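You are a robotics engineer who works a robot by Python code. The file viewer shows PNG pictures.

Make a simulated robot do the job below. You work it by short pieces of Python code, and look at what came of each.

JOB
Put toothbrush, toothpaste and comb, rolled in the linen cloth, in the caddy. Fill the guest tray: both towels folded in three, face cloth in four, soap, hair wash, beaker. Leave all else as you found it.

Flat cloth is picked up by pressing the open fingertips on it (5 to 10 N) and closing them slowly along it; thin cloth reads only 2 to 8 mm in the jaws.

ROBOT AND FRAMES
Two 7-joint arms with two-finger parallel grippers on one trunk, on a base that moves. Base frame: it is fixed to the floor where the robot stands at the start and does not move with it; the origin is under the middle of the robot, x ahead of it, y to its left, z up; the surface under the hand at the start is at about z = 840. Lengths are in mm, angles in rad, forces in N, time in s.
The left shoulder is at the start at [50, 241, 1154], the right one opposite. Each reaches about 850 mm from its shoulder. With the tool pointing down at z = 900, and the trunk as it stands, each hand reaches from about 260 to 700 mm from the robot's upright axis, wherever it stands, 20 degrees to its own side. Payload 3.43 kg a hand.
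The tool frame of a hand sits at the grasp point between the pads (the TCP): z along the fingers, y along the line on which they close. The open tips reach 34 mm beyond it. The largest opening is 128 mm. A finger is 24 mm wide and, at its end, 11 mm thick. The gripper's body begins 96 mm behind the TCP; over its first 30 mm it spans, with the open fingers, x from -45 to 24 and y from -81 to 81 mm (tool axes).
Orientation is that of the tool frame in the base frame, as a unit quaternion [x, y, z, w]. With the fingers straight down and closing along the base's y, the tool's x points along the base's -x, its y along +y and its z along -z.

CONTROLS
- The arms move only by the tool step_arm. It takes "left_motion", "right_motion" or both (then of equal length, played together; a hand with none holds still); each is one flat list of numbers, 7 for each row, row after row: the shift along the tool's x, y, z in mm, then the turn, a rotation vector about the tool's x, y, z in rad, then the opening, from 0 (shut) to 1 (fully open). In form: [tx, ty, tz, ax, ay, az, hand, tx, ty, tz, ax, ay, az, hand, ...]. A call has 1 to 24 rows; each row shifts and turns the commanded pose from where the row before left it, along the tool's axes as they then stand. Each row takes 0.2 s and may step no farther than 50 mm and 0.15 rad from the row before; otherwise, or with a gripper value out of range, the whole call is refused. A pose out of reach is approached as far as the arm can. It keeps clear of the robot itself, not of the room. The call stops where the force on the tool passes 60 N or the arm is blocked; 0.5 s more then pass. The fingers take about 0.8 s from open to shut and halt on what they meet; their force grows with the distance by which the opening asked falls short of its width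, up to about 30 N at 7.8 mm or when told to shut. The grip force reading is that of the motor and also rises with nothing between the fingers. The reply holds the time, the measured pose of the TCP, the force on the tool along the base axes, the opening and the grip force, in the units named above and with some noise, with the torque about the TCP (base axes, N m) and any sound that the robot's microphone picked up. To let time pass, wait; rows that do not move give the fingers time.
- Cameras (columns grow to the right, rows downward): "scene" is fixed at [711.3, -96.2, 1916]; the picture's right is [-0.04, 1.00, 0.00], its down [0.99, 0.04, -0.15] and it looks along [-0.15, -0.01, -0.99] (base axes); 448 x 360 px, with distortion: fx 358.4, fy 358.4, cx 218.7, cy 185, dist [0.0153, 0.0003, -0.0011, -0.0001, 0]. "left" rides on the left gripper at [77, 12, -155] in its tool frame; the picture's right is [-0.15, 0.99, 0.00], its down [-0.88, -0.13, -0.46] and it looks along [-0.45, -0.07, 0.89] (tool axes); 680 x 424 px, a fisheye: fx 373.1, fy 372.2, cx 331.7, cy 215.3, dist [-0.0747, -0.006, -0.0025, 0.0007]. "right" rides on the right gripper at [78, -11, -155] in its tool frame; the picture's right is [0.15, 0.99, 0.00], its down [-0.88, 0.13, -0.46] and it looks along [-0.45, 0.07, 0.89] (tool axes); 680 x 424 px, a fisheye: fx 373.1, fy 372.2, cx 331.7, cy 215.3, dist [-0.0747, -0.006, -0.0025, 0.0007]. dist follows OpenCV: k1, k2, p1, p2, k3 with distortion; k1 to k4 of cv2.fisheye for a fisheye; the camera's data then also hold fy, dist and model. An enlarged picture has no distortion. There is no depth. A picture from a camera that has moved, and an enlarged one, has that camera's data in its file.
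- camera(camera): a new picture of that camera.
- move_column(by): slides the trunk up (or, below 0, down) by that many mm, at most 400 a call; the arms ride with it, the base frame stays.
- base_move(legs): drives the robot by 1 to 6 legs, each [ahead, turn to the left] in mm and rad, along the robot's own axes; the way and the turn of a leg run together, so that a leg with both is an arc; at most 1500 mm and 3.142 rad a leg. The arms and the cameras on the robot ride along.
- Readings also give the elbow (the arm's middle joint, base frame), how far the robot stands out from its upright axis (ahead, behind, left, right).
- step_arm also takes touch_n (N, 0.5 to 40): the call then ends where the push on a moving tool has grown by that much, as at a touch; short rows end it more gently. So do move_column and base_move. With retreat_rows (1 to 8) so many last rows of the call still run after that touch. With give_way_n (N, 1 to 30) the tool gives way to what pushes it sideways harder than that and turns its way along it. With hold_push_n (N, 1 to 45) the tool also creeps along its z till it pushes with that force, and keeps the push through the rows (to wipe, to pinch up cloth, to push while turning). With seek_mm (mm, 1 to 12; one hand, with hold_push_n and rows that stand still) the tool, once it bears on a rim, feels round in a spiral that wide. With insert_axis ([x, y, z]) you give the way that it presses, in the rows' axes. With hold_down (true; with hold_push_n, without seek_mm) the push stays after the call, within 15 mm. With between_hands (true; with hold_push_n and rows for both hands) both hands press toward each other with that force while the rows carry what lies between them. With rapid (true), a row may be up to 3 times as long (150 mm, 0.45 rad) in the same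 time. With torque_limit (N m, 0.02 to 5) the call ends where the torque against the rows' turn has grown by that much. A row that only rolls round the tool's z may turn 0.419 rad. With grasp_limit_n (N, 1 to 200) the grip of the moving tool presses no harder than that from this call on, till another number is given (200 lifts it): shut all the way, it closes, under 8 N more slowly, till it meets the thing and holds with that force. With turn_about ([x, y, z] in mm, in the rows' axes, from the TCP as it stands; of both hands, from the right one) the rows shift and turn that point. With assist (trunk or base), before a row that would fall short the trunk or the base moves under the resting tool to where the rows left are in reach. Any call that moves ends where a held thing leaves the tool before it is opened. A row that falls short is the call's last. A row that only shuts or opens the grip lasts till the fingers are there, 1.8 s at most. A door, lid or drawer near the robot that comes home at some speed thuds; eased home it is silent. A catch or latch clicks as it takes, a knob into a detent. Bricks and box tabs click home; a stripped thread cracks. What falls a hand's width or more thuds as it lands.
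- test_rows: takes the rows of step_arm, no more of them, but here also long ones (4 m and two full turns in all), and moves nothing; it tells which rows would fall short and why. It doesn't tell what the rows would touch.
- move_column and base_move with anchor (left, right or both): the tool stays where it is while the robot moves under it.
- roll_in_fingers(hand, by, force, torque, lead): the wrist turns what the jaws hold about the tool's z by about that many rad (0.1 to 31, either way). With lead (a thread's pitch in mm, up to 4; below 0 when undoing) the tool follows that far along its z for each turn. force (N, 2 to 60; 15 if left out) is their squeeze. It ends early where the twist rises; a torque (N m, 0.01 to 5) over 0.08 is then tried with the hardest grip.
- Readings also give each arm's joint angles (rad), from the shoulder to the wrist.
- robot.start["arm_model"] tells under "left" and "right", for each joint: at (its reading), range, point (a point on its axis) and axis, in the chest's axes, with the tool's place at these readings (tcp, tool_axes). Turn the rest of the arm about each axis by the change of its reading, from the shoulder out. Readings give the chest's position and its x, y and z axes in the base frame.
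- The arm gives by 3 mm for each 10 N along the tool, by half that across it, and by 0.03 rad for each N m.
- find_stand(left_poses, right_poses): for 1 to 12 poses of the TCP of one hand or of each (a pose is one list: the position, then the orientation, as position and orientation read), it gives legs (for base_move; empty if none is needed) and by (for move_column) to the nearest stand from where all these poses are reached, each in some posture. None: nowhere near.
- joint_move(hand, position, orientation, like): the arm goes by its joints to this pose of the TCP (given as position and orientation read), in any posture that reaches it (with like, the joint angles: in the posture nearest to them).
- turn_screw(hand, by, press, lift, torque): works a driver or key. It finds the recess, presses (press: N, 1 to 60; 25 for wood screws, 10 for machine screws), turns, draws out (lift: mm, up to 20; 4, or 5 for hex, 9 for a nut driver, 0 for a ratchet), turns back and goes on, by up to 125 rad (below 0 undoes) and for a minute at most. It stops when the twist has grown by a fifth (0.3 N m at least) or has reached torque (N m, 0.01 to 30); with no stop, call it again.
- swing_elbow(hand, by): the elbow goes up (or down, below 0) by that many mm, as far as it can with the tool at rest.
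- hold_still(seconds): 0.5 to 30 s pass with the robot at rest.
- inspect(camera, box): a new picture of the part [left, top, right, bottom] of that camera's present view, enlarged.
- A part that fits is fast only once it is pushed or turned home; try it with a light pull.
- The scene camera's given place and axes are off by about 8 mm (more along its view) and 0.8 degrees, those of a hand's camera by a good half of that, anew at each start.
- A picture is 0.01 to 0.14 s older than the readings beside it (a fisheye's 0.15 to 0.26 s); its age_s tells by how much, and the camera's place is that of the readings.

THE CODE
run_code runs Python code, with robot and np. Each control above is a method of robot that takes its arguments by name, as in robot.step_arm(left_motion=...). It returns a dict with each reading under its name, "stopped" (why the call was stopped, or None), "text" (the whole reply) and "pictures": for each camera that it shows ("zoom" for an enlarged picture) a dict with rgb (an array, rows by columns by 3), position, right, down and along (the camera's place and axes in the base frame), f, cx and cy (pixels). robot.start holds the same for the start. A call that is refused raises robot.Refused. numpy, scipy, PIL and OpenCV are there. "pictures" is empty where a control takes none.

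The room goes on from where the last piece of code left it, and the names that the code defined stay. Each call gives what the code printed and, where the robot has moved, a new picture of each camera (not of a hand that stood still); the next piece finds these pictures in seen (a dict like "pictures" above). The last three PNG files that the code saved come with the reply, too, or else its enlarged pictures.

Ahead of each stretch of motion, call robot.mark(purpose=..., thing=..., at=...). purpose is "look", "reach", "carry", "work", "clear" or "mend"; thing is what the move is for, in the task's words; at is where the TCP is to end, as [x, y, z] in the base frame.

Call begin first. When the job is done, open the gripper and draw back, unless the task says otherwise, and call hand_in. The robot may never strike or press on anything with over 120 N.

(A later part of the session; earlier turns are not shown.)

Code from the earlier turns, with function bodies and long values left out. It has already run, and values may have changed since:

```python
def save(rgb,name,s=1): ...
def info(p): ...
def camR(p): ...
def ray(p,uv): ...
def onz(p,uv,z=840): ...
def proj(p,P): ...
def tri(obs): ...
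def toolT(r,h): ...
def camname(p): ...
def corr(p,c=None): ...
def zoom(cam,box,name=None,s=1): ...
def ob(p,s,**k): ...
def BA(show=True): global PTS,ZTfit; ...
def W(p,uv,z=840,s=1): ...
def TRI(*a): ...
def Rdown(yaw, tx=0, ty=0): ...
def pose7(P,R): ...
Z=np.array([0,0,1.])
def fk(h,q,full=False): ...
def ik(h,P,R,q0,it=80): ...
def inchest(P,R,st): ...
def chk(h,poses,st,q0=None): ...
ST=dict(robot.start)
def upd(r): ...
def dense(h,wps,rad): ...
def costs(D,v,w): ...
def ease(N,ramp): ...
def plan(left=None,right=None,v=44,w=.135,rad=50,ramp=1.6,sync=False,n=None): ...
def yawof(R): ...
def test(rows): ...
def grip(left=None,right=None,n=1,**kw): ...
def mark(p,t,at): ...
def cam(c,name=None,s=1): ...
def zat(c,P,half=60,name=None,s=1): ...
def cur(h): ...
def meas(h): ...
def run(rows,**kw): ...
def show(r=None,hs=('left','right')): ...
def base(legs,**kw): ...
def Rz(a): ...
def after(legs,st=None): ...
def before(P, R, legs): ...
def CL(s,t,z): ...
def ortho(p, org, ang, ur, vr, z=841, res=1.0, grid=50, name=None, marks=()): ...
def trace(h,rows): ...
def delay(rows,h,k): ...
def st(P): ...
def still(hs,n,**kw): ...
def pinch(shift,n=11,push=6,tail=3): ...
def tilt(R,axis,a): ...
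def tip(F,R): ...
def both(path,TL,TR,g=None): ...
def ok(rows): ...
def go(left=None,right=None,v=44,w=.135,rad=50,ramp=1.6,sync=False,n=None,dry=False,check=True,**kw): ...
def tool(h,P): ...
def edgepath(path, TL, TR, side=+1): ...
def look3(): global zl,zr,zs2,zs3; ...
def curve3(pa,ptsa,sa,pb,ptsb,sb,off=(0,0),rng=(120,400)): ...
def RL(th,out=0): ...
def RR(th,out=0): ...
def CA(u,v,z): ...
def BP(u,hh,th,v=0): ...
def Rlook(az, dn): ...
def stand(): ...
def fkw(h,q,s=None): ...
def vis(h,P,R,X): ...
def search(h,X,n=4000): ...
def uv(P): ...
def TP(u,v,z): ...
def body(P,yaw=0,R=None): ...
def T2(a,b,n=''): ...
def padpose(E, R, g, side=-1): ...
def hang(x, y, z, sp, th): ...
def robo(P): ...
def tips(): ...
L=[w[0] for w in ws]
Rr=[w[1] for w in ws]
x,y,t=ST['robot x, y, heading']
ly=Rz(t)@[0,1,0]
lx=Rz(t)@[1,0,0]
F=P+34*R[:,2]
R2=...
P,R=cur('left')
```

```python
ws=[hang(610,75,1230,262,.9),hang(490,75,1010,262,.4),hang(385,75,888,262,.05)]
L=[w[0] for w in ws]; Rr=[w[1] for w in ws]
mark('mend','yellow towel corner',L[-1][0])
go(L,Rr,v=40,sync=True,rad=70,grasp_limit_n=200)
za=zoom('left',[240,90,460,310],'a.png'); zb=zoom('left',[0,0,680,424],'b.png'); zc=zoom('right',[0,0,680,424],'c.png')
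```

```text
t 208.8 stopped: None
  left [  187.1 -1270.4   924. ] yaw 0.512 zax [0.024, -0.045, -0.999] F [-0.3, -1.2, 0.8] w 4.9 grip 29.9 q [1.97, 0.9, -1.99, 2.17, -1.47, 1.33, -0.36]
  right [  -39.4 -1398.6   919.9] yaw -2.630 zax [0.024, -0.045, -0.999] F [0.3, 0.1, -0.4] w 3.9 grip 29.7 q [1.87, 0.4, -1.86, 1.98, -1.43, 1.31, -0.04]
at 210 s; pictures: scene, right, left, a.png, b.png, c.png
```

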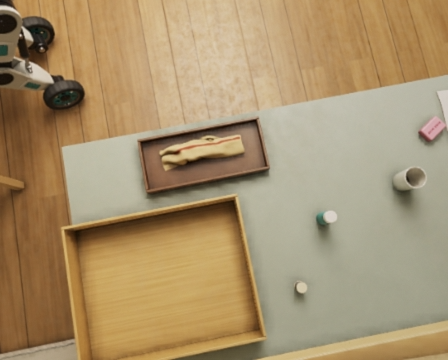

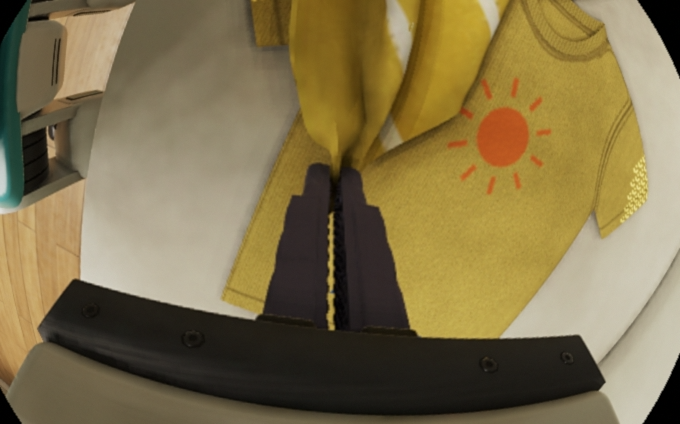

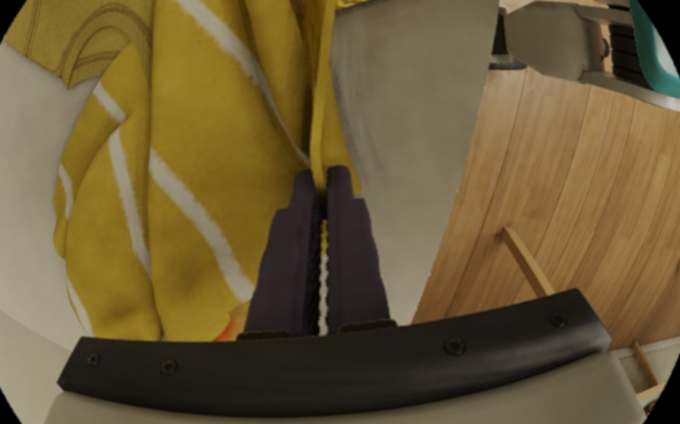

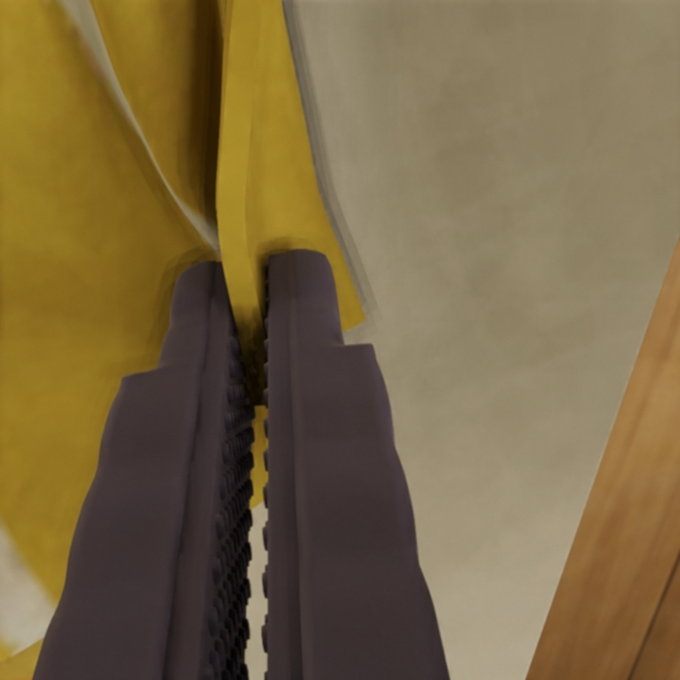

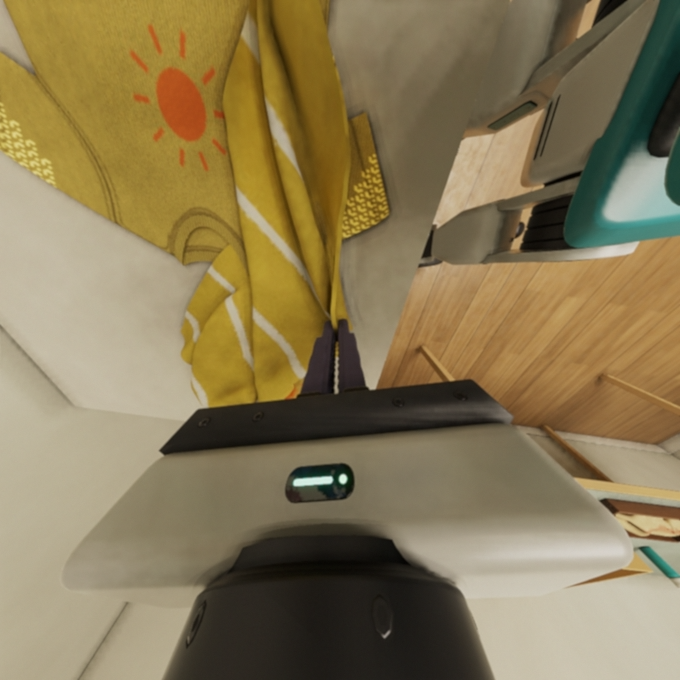

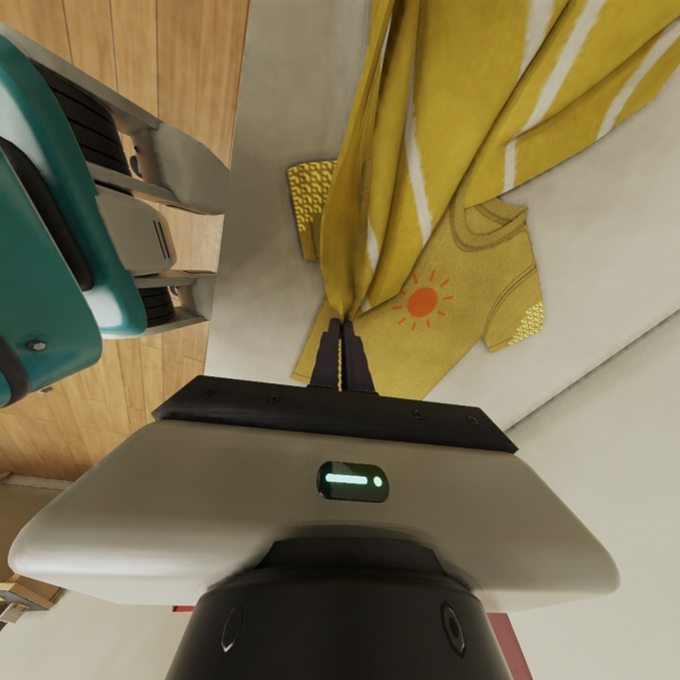

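```python
import inspect as _i
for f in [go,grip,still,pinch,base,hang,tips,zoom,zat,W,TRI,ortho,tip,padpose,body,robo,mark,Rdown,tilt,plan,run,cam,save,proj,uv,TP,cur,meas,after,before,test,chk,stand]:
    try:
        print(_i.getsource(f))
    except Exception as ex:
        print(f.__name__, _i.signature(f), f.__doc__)
print(ST)
```

```text
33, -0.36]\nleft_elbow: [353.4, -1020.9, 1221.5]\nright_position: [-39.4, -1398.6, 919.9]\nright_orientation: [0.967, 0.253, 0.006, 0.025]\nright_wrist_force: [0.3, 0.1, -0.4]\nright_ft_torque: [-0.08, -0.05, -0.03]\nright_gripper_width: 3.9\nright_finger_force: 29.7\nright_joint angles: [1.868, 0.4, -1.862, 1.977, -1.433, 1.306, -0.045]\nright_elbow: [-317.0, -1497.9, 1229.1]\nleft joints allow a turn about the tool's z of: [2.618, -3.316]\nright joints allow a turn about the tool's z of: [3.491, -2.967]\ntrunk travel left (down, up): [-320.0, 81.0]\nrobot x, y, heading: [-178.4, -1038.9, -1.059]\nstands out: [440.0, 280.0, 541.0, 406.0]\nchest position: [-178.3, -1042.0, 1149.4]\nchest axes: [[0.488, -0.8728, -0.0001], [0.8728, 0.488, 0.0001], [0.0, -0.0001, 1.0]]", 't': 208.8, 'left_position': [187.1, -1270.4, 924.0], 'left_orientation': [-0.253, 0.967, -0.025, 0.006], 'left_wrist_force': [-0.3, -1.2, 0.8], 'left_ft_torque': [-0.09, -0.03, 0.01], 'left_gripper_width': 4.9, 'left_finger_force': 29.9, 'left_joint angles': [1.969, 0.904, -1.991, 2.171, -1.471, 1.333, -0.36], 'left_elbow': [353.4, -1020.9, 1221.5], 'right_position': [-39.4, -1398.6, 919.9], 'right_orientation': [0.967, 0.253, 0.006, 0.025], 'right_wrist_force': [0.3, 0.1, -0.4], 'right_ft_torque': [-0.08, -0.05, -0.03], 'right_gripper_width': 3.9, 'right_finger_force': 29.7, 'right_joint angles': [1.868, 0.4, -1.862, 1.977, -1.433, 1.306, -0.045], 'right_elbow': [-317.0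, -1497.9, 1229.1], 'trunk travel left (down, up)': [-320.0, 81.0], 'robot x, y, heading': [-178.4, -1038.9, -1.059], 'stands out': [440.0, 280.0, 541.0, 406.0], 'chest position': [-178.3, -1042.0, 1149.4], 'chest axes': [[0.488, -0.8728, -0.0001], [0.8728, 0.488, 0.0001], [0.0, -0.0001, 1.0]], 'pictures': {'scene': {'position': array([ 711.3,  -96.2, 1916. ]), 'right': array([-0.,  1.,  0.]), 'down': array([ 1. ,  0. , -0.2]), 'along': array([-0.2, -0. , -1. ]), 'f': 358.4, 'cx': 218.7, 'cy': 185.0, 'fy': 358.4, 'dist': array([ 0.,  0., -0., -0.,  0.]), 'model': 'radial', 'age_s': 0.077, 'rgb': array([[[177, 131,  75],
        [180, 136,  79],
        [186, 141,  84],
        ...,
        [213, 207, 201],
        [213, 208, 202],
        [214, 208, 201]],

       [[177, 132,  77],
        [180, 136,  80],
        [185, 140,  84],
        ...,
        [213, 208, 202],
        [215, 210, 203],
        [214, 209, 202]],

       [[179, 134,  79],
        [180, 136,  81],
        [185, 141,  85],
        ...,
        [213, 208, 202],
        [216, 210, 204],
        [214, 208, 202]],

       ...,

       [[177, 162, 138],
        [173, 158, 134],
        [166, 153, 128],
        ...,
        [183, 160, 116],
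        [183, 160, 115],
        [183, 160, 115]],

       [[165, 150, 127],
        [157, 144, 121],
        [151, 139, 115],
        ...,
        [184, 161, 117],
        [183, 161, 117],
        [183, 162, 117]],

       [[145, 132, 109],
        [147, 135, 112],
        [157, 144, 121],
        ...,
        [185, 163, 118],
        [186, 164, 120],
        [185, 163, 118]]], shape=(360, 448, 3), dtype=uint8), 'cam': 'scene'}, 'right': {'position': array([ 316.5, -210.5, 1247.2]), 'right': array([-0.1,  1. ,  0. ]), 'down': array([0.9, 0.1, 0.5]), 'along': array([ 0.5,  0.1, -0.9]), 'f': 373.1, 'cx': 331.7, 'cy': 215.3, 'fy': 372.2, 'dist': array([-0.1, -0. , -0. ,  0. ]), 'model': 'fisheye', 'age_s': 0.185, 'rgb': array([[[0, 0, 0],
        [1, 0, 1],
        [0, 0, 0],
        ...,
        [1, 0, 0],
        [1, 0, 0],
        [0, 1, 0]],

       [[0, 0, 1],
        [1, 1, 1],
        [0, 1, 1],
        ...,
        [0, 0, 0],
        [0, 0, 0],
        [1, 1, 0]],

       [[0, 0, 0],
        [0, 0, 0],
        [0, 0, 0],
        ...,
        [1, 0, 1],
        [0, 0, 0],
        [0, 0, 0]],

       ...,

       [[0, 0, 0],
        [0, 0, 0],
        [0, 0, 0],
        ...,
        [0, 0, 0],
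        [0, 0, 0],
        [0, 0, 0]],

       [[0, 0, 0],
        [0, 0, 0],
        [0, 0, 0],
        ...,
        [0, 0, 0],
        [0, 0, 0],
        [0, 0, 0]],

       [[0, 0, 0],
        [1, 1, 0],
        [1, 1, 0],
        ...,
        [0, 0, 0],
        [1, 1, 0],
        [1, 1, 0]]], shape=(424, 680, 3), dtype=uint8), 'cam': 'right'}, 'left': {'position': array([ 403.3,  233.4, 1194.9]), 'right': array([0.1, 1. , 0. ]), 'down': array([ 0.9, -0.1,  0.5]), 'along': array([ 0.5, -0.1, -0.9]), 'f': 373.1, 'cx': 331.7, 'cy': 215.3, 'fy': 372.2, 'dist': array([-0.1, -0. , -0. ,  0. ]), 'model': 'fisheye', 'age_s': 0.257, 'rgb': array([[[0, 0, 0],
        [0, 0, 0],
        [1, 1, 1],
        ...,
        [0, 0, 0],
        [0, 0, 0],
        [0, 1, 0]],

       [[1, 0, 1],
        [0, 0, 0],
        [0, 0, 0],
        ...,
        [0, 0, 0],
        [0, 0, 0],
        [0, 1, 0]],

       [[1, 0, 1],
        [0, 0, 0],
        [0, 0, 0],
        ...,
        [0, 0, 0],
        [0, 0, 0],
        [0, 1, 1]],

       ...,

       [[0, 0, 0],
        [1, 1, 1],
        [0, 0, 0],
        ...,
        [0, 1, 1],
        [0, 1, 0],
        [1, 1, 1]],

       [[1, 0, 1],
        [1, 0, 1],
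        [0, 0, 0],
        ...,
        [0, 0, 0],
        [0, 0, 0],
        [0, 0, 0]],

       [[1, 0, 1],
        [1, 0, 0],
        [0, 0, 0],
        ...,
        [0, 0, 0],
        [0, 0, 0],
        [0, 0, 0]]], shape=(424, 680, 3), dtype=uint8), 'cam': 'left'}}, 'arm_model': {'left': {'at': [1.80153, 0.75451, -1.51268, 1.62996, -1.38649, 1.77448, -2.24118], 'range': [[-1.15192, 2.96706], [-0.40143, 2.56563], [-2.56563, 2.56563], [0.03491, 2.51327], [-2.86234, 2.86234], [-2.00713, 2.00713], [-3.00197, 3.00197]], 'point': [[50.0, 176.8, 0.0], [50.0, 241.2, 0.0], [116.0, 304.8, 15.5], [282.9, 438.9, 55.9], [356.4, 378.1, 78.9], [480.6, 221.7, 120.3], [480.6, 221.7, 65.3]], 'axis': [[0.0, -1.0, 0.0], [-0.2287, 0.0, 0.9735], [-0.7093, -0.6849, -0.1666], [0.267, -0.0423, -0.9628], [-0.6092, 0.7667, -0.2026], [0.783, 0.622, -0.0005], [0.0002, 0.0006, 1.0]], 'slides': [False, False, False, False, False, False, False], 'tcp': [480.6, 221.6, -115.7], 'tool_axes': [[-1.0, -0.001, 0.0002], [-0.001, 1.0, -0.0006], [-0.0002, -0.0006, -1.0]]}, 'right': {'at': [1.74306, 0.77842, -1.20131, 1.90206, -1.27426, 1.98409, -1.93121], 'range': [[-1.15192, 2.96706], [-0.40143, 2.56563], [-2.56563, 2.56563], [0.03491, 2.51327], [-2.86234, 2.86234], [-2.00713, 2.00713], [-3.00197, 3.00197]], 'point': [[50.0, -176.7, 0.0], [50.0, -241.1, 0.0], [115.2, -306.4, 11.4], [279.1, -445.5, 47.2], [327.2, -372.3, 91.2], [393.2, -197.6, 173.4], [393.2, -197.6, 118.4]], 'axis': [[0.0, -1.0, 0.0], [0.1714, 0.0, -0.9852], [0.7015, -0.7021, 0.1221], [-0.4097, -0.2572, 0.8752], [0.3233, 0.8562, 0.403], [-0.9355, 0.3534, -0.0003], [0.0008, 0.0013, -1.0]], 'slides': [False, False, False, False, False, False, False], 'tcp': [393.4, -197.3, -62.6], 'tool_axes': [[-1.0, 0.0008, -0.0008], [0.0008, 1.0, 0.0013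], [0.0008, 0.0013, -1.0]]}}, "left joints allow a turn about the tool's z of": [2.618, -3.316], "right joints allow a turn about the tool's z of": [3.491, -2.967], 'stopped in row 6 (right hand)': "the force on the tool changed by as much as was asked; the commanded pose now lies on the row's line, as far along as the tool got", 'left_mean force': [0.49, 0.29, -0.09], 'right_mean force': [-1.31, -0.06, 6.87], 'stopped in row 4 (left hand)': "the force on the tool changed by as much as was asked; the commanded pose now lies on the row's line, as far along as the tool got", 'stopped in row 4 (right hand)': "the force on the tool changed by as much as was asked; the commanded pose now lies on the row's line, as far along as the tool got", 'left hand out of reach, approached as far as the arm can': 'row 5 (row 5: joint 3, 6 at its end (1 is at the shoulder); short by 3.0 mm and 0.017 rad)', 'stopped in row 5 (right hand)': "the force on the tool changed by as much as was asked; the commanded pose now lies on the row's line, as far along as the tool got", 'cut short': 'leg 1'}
at 210 s; pictures: none, as the robot has not moved
```

```python
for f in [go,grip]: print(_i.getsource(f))
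pl=zoom('left',[0,0,680,424],'l.png'); pr=zoom('right',[0,0,680,424],'r.png')
print(pl['rgb'].shape)
z1=zat('right',tips()[0],60,'z.png')
print(tips(),[robo(t_) for t_ in tips()])
```

```text
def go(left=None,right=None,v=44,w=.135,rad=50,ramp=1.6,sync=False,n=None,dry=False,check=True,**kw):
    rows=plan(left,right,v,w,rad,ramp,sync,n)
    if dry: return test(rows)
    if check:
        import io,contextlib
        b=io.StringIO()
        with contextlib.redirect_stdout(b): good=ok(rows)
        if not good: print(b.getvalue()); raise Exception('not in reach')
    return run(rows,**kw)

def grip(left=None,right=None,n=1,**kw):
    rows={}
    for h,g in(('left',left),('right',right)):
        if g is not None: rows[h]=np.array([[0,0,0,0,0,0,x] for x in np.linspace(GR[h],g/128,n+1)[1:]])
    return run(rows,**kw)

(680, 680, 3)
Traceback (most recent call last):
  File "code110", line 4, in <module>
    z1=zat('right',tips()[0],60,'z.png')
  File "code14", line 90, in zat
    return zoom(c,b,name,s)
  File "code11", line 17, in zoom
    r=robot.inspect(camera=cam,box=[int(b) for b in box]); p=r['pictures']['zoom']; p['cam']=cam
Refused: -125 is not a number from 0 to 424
at 210 s; pictures: l.png, r.png
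```

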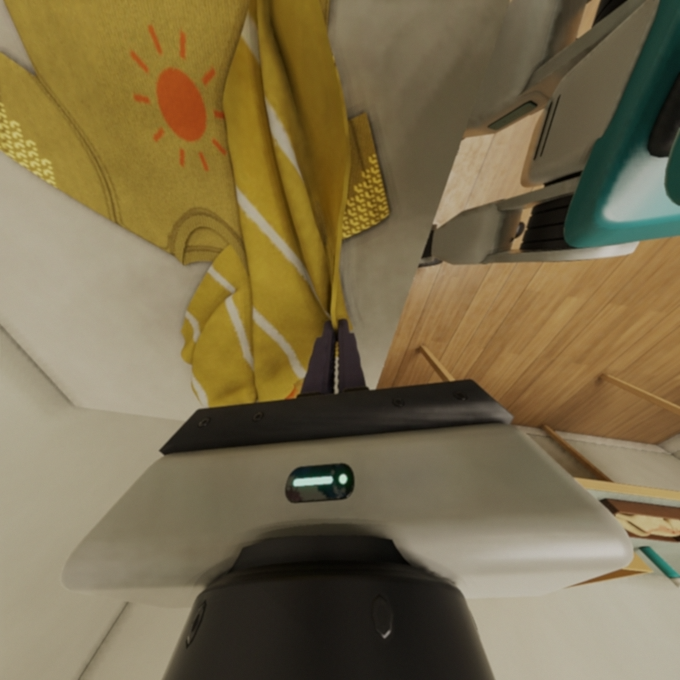

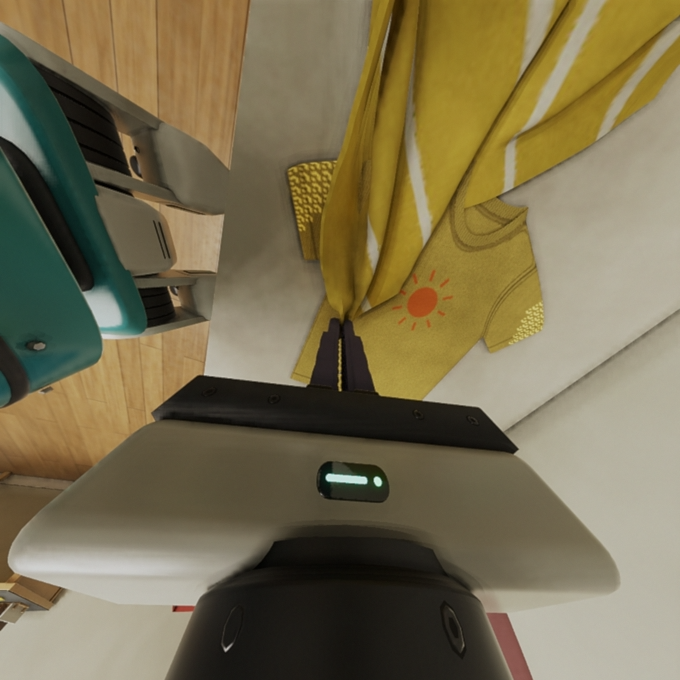

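```python
z1=zat('left',tips()[0],50,'z.png')
z2=zoom('left',[200,60,460,320],'z2.png')
print(tips(),[robo(t_) for t_ in tips()])
```

```text
[array([  187.9, -1271.9,   890. ]), array([  -38.6, -1400.1,   885.9])] [array([382.6, 205.3, 890. ]), array([383.4, -55. , 885.9])]
at 210 s; pictures: z.png, z2.png
```

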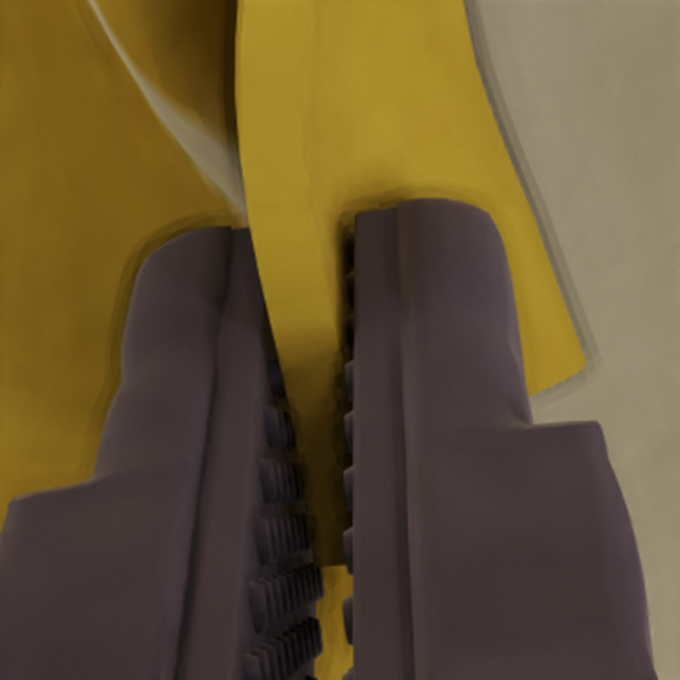

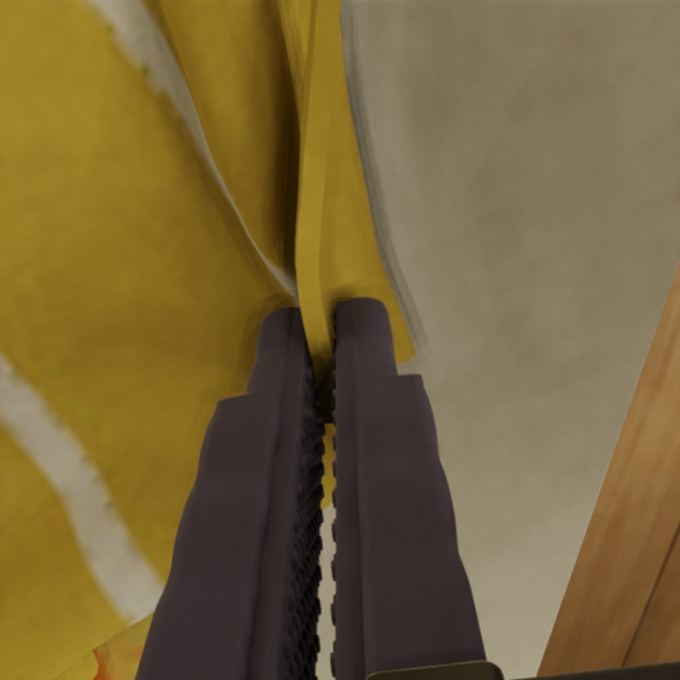

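```python
mark('mend','yellow towel',meas('left')[0])
grip(left=13,n=2)
z1=zat('left',tips()[0],50,'z.png')
z2=zoom('left',[200,60,460,320],'z2.png')
```

```text
t 211.2 stopped: None
  left [  187.9 -1271.8   924. ] yaw 0.510 zax [0.022, -0.038, -0.999] F [-0.6, -0.8, -0.6] w 12.7 grip 0.2 q [1.97, 0.9, -1.99, 2.16, -1.47, 1.34, -0.36]
at 212 s; pictures: scene, left, z.png, z2.png
```

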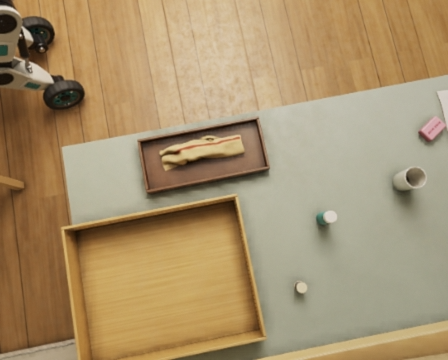

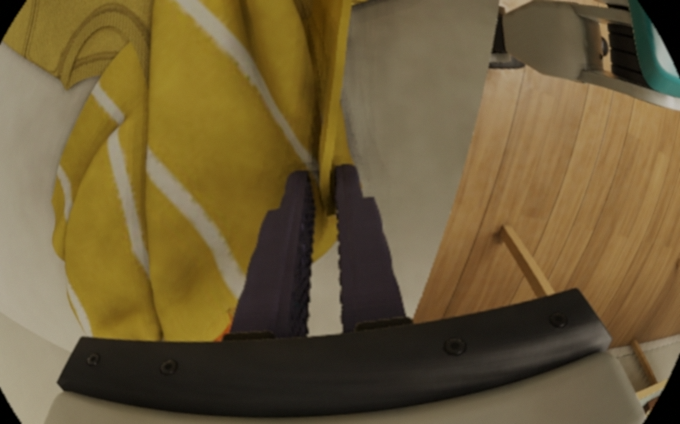

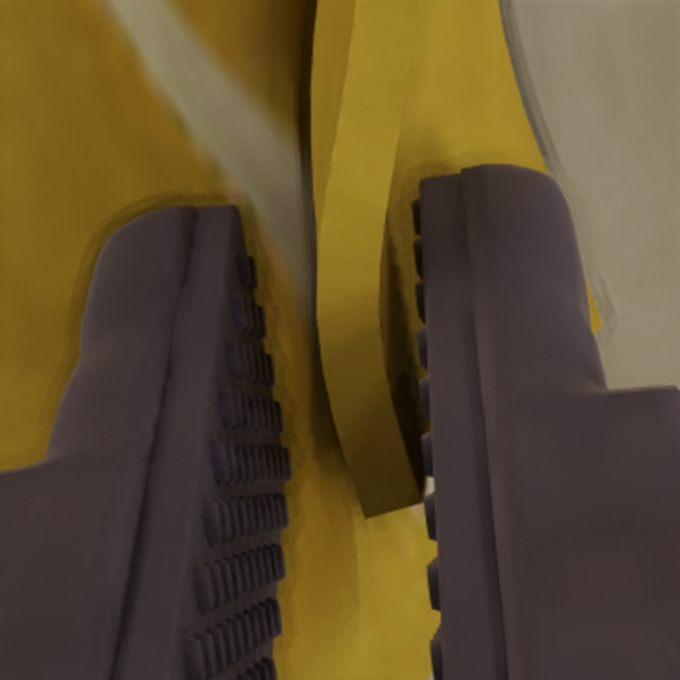

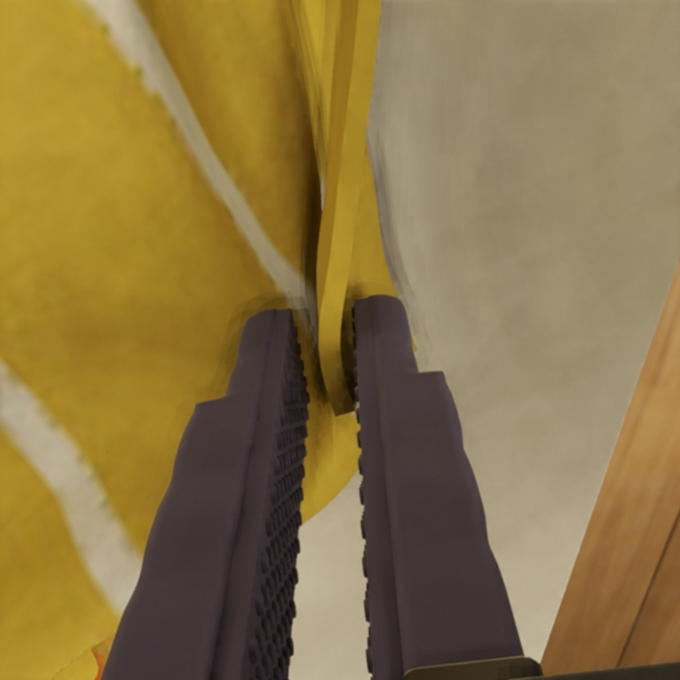

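```python
P,R=cur('left')
x,y,t=ST['robot x, y, heading']; fw=np.array([np.cos(t),np.sin(t),0])
go(left=[(P-7*fw,R,12),(P-9*fw,R,0)],v=3,ramp=0,rad=1)
still(['left'],3)
z1=zat('left',tips()[0],50,'z.png')
z2=zoom('left',[200,60,460,320],'z2.png')
```

```text
t 212.8 stopped: None
  left [  183.  -1264.4   925.3] yaw 0.510 zax [0.025, -0.041, -0.999] F [-1.1, 0.6, 0.1] w 5.0 grip 27.3 q [1.97, 0.92, -1.99, 2.2, -1.48, 1.34, -0.34]
t 213.6 stopped: None
  left [  183.  -1264.5   925.2] yaw 0.507 zax [0.023, -0.04, -0.999] F [0.2, -0.3, -0.6] w 5.0 grip 27.5 q [1.97, 0.92, -1.99, 2.2, -1.48, 1.34, -0.34]
at 214 s; pictures: scene, left, z.png, z2.png
```

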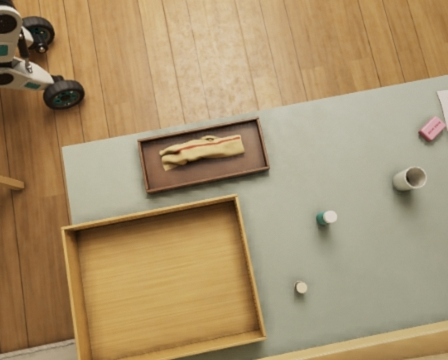

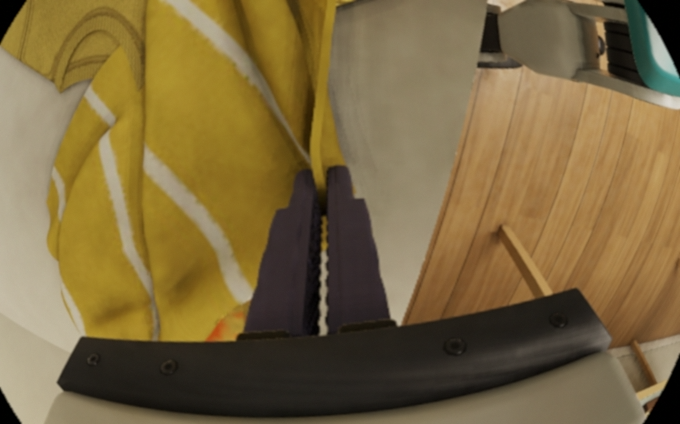

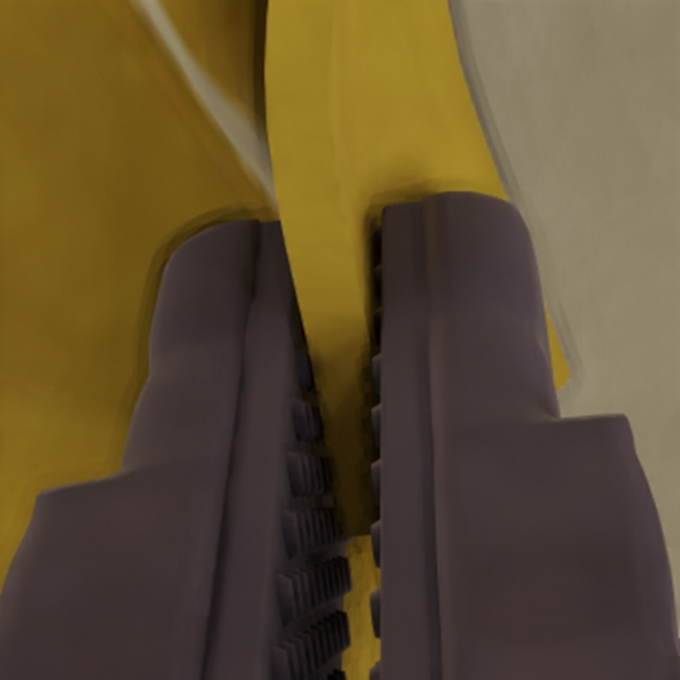

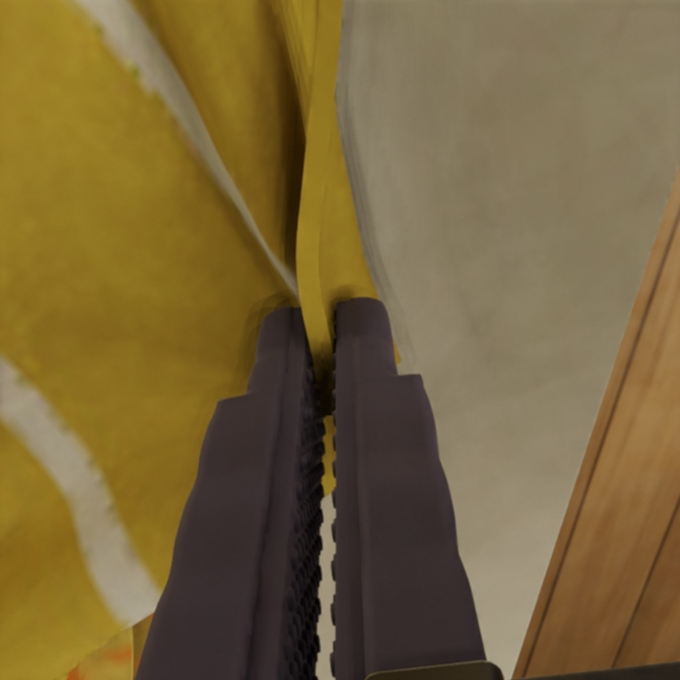

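```python
def rayt(h,p,px):
    q=corr(p); d=camR(q).T@np.array([(px[0]-q['cx'])/q['f'],(px[1]-q['cy'])/q.get('fy',q['f']),1.]); P,R=meas(h)
    o=R.T@(np.array(q['position'])-P); d=R.T@d
    return o,d
for px in [(355,537),(275,205),(280,222),(385,207),(570,380),(320,300),(300,100),(290,0)]:
    o,d=rayt('left',z1,px)
    print(px,[np.round(o+d*(zz-o[2])/d[2],1).tolist() for zz in(10,20,34,50,80)])
```

```text
(355, 537) [[-4.8, 0.1, 10.0], [-9.9, -0.8, 20.0], [-17.0, -2.0, 34.0], [-25.2, -3.4, 50.0], [-40.5, -6.0, 80.0]]
(275, 205) [[21.1, -1.6, 10.0], [17.6, -2.5, 20.0], [12.7, -3.9, 34.0], [7.2, -5.4, 50.0], [-3.3, -8.4, 80.0]]
(280, 222) [[19.8, -1.4, 10.0], [16.3, -2.4, 20.0], [11.3, -3.7, 34.0], [5.6, -5.3, 50.0], [-5.1, -8.2, 80.0]]
(385, 207) [[19.9, 5.8, 10.0], [16.3, 5.3, 20.0], [11.3, 4.6, 34.0], [5.7, 3.8, 50.0], [-5.0, 2.2, 80.0]]
(570, 380) [[5.3, 16.8, 10.0], [0.9, 17.0, 20.0], [-5.4, 17.3, 34.0], [-12.5, 17.6, 50.0], [-25.9, 18.1, 80.0]]
(320, 300) [[13.8, 0.4, 10.0], [9.9, -0.5, 20.0], [4.4, -1.6, 34.0], [-1.9, -3.0, 50.0], [-13.7, -5.5, 80.0]]
(300, 100) [[28.1, 1.3, 10.0], [25.0, 0.5, 20.0], [20.8, -0.6, 34.0], [15.9, -1.9, 50.0], [6.8, -4.3, 80.0]]
(290, 0) [[34.8, 1.7, 10.0], [32.2, 0.9, 20.0], [28.6, -0.1, 34.0], [24.4, -1.4, 50.0], [16.5, -3.7, 80.0]]
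at 214 s; pictures: none, as the robot has not moved
```

```python
P,R=cur('left')
grip(left=16,n=2)
za=zat('left',tips()[0],50,'za.png')
go(left=[(P+8*Z,R,16)],v=4,ramp=0)
zb=zat('left',tips()[0],50,'z.png')
z2=zoom('left',[200,60,460,320],'z2.png')
```

```text
t 214.6 stopped: None
  left [  182.9 -1264.4   925.2] yaw 0.507 zax [0.023, -0.04, -0.999] F [-0.6, 0.4, 0.0] w 15.7 grip 0.0 q [1.97, 0.92, -1.99, 2.2, -1.48, 1.34, -0.34]
t 215.3 stopped: None
  left [  184.1 -1262.7   932. ] yaw 0.510 zax [0.025, -0.041, -0.999] F [0.4, 0.6, 0.4] w 15.7 grip 0.0 q [1.98, 0.92, -1.98, 2.2, -1.45, 1.35, -0.35]
at 215 s; pictures: scene, left, za.png, z.png, z2.png
```

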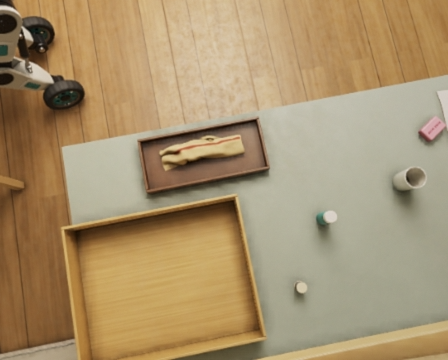

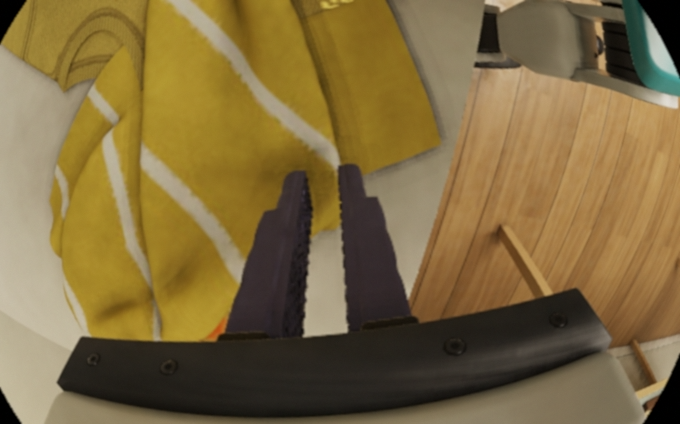

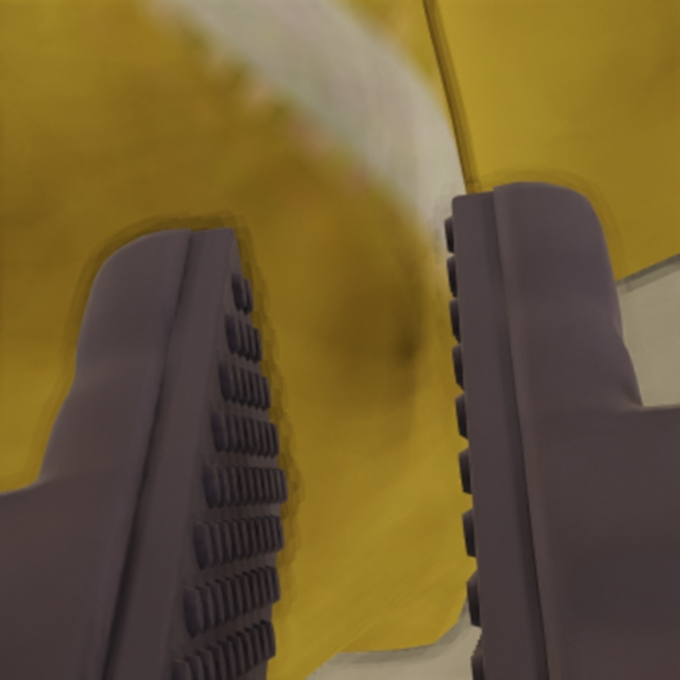

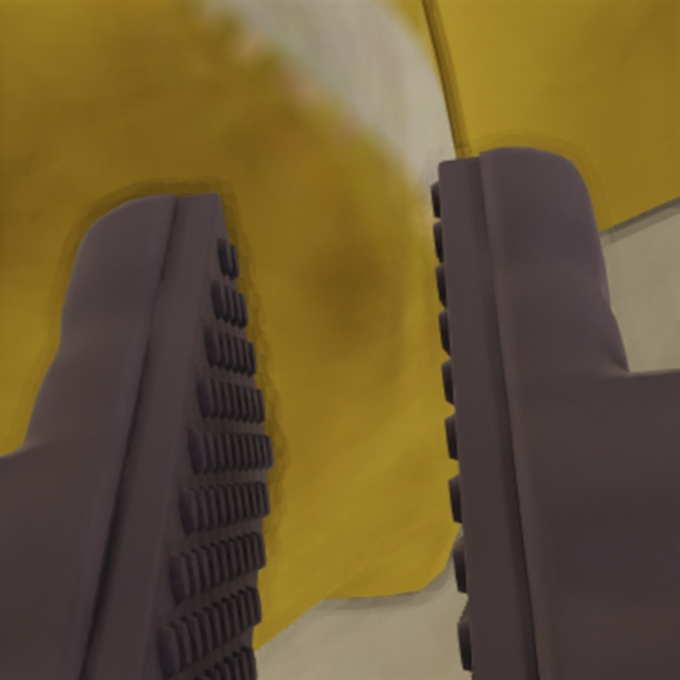

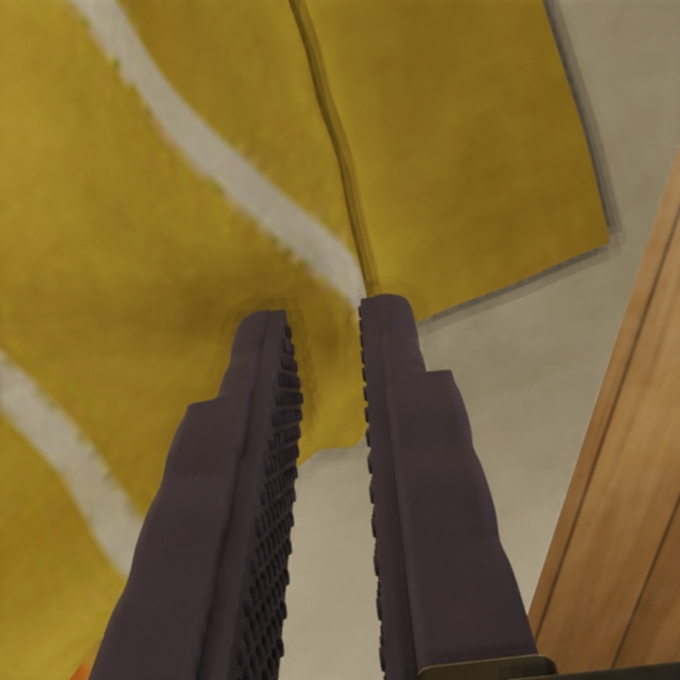

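```python
pl=zoom('left',[0,0,680,424],'l.png'); pr=zoom('right',[0,0,680,424],'r.png')
for px in [(608,243),(548,0),(420,322),(378,290),(300,0)]:
    Q=W(z2,px,846); print(px,np.round(robo(Q)),np.round(uv(Q)))
x,y,t=ST['robot x, y, heading']
im=ortho(cam('left'),(x,y),t,(200,620),(-80,420),z=846,res=.7,name='o.png')
```

```text
Traceback (most recent call last):
  File "code116", line 3, in <module>
    Q=W(z2,px,846); print(px,np.round(robo(Q)),np.round(uv(Q)))
                                      ~~~~^^^
  File "code103", line 8, in robo
    x,y,t=ST['robot x, y, heading']; return Rz(-t)@(np.array(P,float)-[x,y,0])
                                            ~~~~~~^^~~~~~~~~~~~~~~~~~~~~~~~~~~
ValueError: matmul: Input operand 1 has a mismatch in its core dimension 0, with gufunc signature (n?,k),(k,m?)->(n?,m?) (size 1 is different from 3)
at 215 s; pictures: l.png, r.png
```

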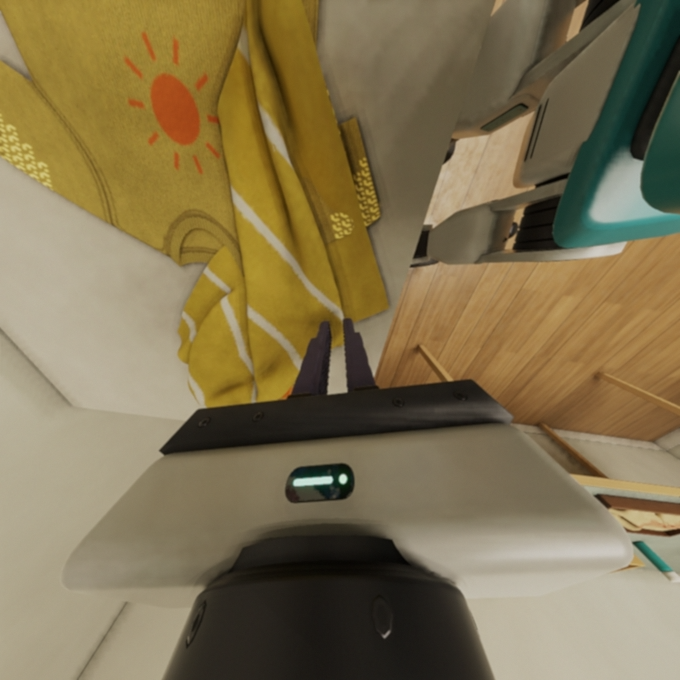

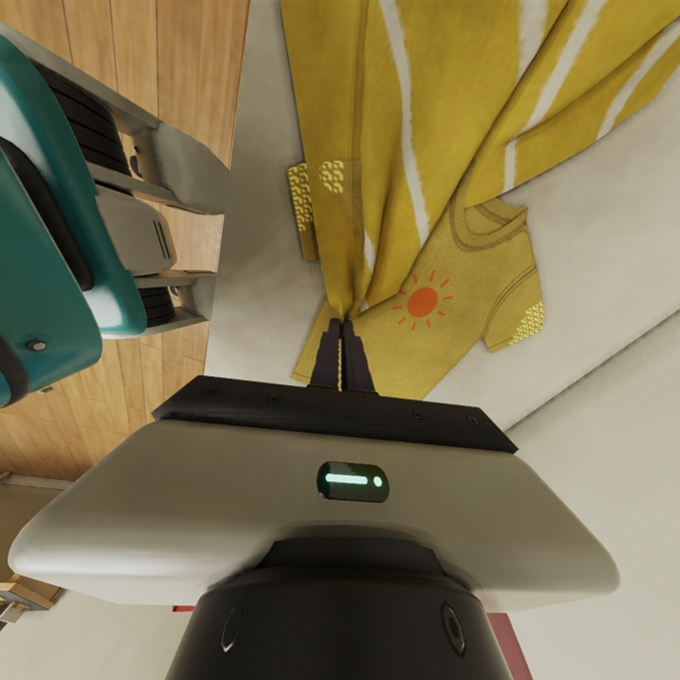

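```python
for px in [(608,243),(548,0),(420,322),(378,290),(300,0)]:
    Q=W(z2,px,845).ravel(); print(px,np.round(robo(Q)),np.round(uv(Q)))
x,y,t=ST['robot x, y, heading']
im=ortho(cam('left'),(x,y),t,(240,560),(0,340),z=845,res=.5,grid=20,name='o.png')
```

```text
(608, 243) [298. 203. 845.] [[ -131. -1201.   845.]]
(548, 0) [312. 140. 845.] [[ -188. -1232.   845.]]
(420, 322) [352. 220. 845.] [[ -100. -1248.   845.]]
(378, 290) [363. 209. 845.] [[ -108. -1262.   845.]]
(300, 0) [373. 131. 845.] [[ -180. -1293.   845.]]
at 215 s; pictures: o.png
```

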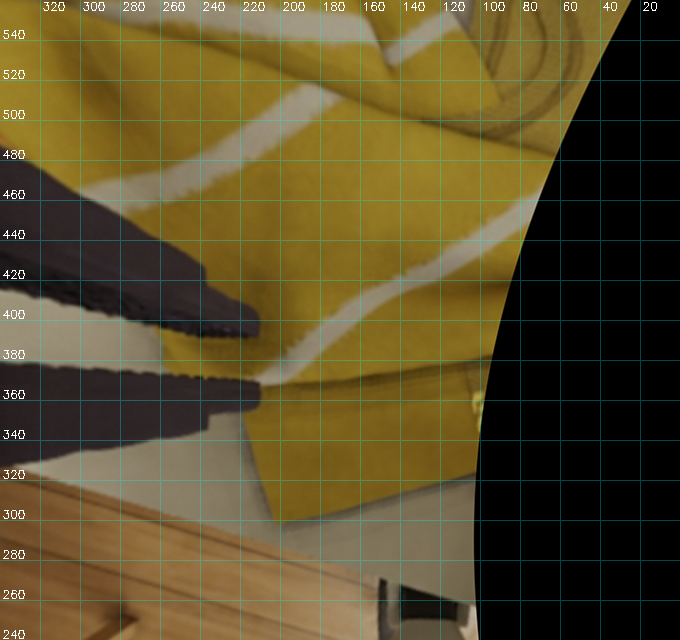

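```python
dA=np.array([.975,.222,0]); hA=np.array([.222,-.975,0]); cA=np.array([298,203,0.])
g=34
F=cA+dA*(7+g/2)+hA*15
Pw,Rw=body(F+Z*(840+34+14),R=Rdown(np.pi/2+.22))
P,R=cur('left')
mark('mend','yellow towel',Pw-14*Z)
mid=body(F+np.array([12,3,935]),R=Rdown(np.pi/2+.16))
go(left=[(mid[0],mid[1],g-4),(Pw,Rw,g)],v=20,rad=15)
z2=zoom('left',[200,60,460,320],'z2.png')
x,y,t=ST['robot x, y, heading']
print(robo(tips()[0]))
for px in [(608,243)]: pass
```

```text
t 217.0 stopped: None
  left [  151.3 -1226.9   885.9] yaw 0.732 zax [0.001, -0.002, -1.0] F [0.7, 0.4, 0.2] w 34.0 grip 0.0 q [1.91, 0.9, -2.05, 2.33, -1.56, 1.27, 0.02]
[325.4 195.4 851.9]
at 217 s; pictures: scene, left, z2.png
```

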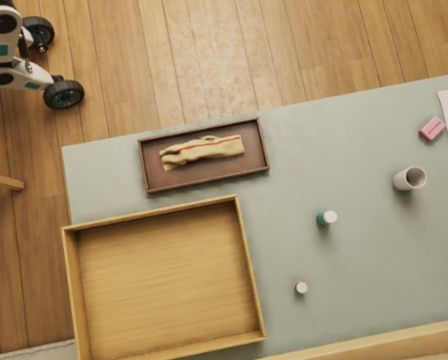

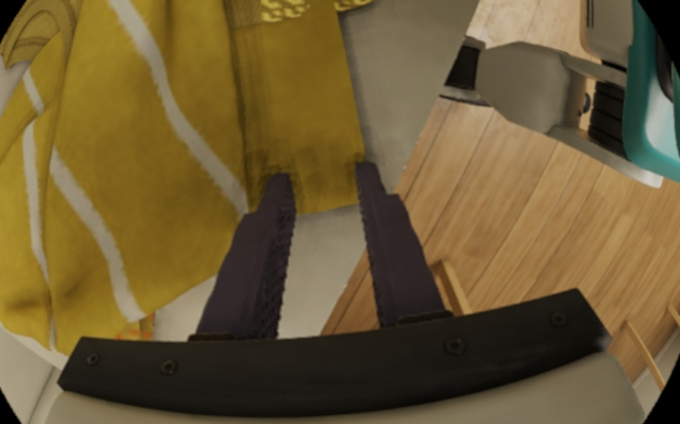

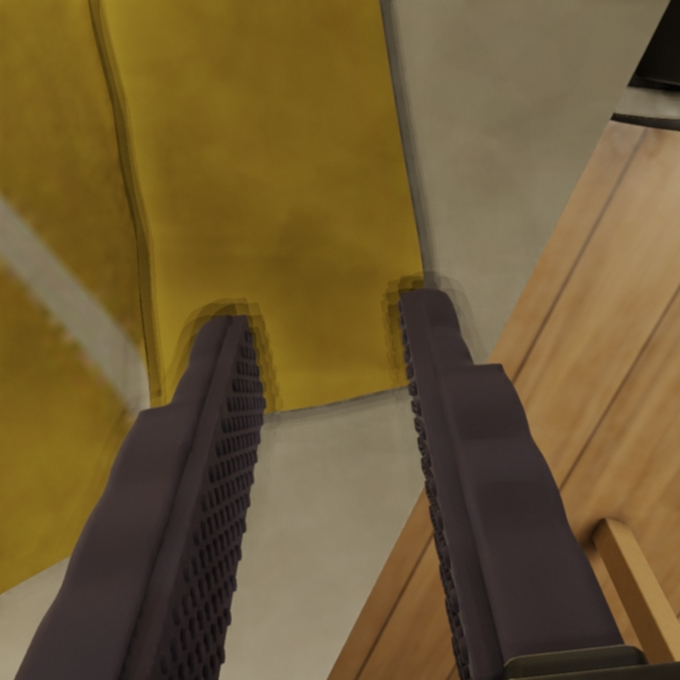

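```python
P,R=cur('left'); x,y,t=ST['robot x, y, heading']; dW=Rz(t)@dA
go(left=[(np.r_[(P+1.5*dW)[:2],880.],R,34)],v=4,ramp=0)
still(['left'],5,hold_push_n=6)
pinch({'left':dW*13},n=10)
z1=zat('left',tips()[0],60,'z.png')
```

```text
t 217.6 stopped: None
  left [  150.5 -1227.2   879.8] yaw 0.730 zax [0.0, 0.0, -1.0] F [-0.2, 0.6, 0.4] w 34.0 grip 0.0 q [1.9, 0.9, -2.06, 2.32, -1.58, 1.26, 0.03]
t 218.8 stopped: None
  left [  152.2 -1227.9   876.8] yaw 0.730 zax [0.001, -0.002, -1.0] F [0.1, 0.6, 5.0] w 34.0 grip 0.1 q [1.89, 0.9, -2.06, 2.32, -1.59, 1.26, 0.03]
t 222.1 stopped: None
  left [  160.4 -1236.2   878.5] yaw 0.732 zax [-0.007, -0.005, -1.0] F [-1.7, 1.5, 5.3] w 3.3 grip 22.3 q [1.88, 0.9, -2.06, 2.27, -1.57, 1.26, -0.02]
at 222 s; pictures: scene, left, z.png
```

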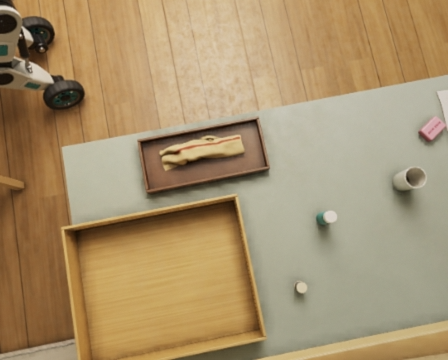

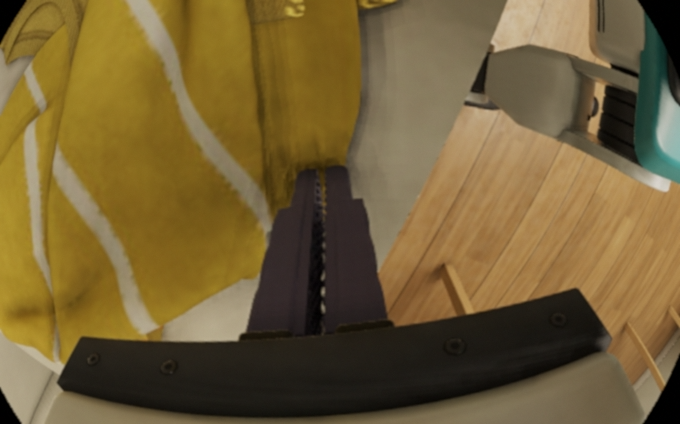

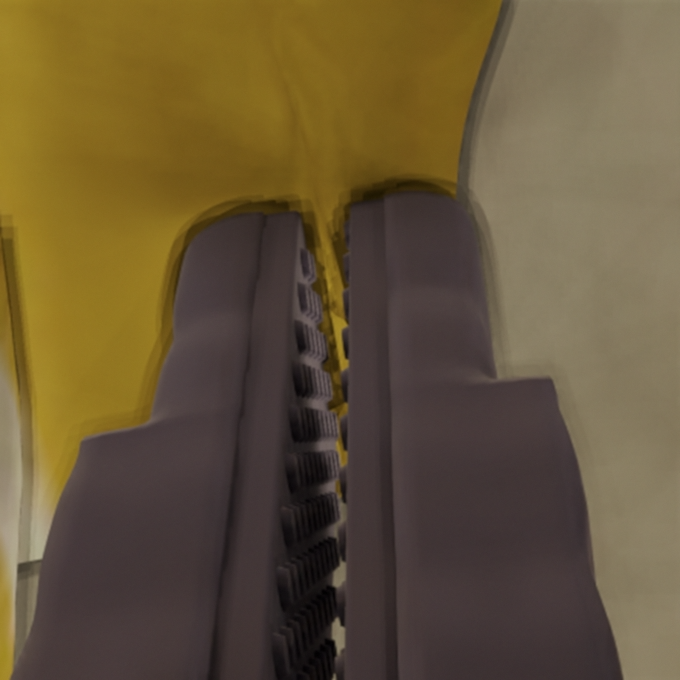

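```python
w1=hang(365,68,930,260,.05); w2=hang(430,70,1130,262,.5); w3=hang(490,70,1370,263,1.0)
w1[0]=tip(body([350,197,915])[0],body([0,0,0],R=Rdown(np.pi/2+.12))[1])
mark('carry','yellow towel',w3[0][0])
go(left=[(*w[0],0) for w in(w1,w2,w3)],right=[(*w[1],0) for w in(w1,w2,w3)],v=38,sync=True)
pl=zoom('left',[0,0,680,424],'l.png'); pr=zoom('right',[0,0,680,424],'r.png')
```

```text
t 225.7 stopped: None
  left [  226.  -1344.4  1384.5] yaw 0.514 zax [0.41, -0.735, -0.541] F [-0.6, 0.0, -0.9] w 3.2 grip 22.1 q [2.61, 0.76, -1.57, 1.74, -1.54, 1.59, -0.6]
  right [   -4.2 -1472.6  1389.5] yaw -2.618 zax [0.408, -0.735, -0.542] F [0.7, 0.0, -0.2] w 4.0 grip 30.1 q [2.58, 0.36, -1.52, 1.56, -1.56, 1.62, -0.38]
at 227 s; pictures: scene, right, left, l.png, r.png
```

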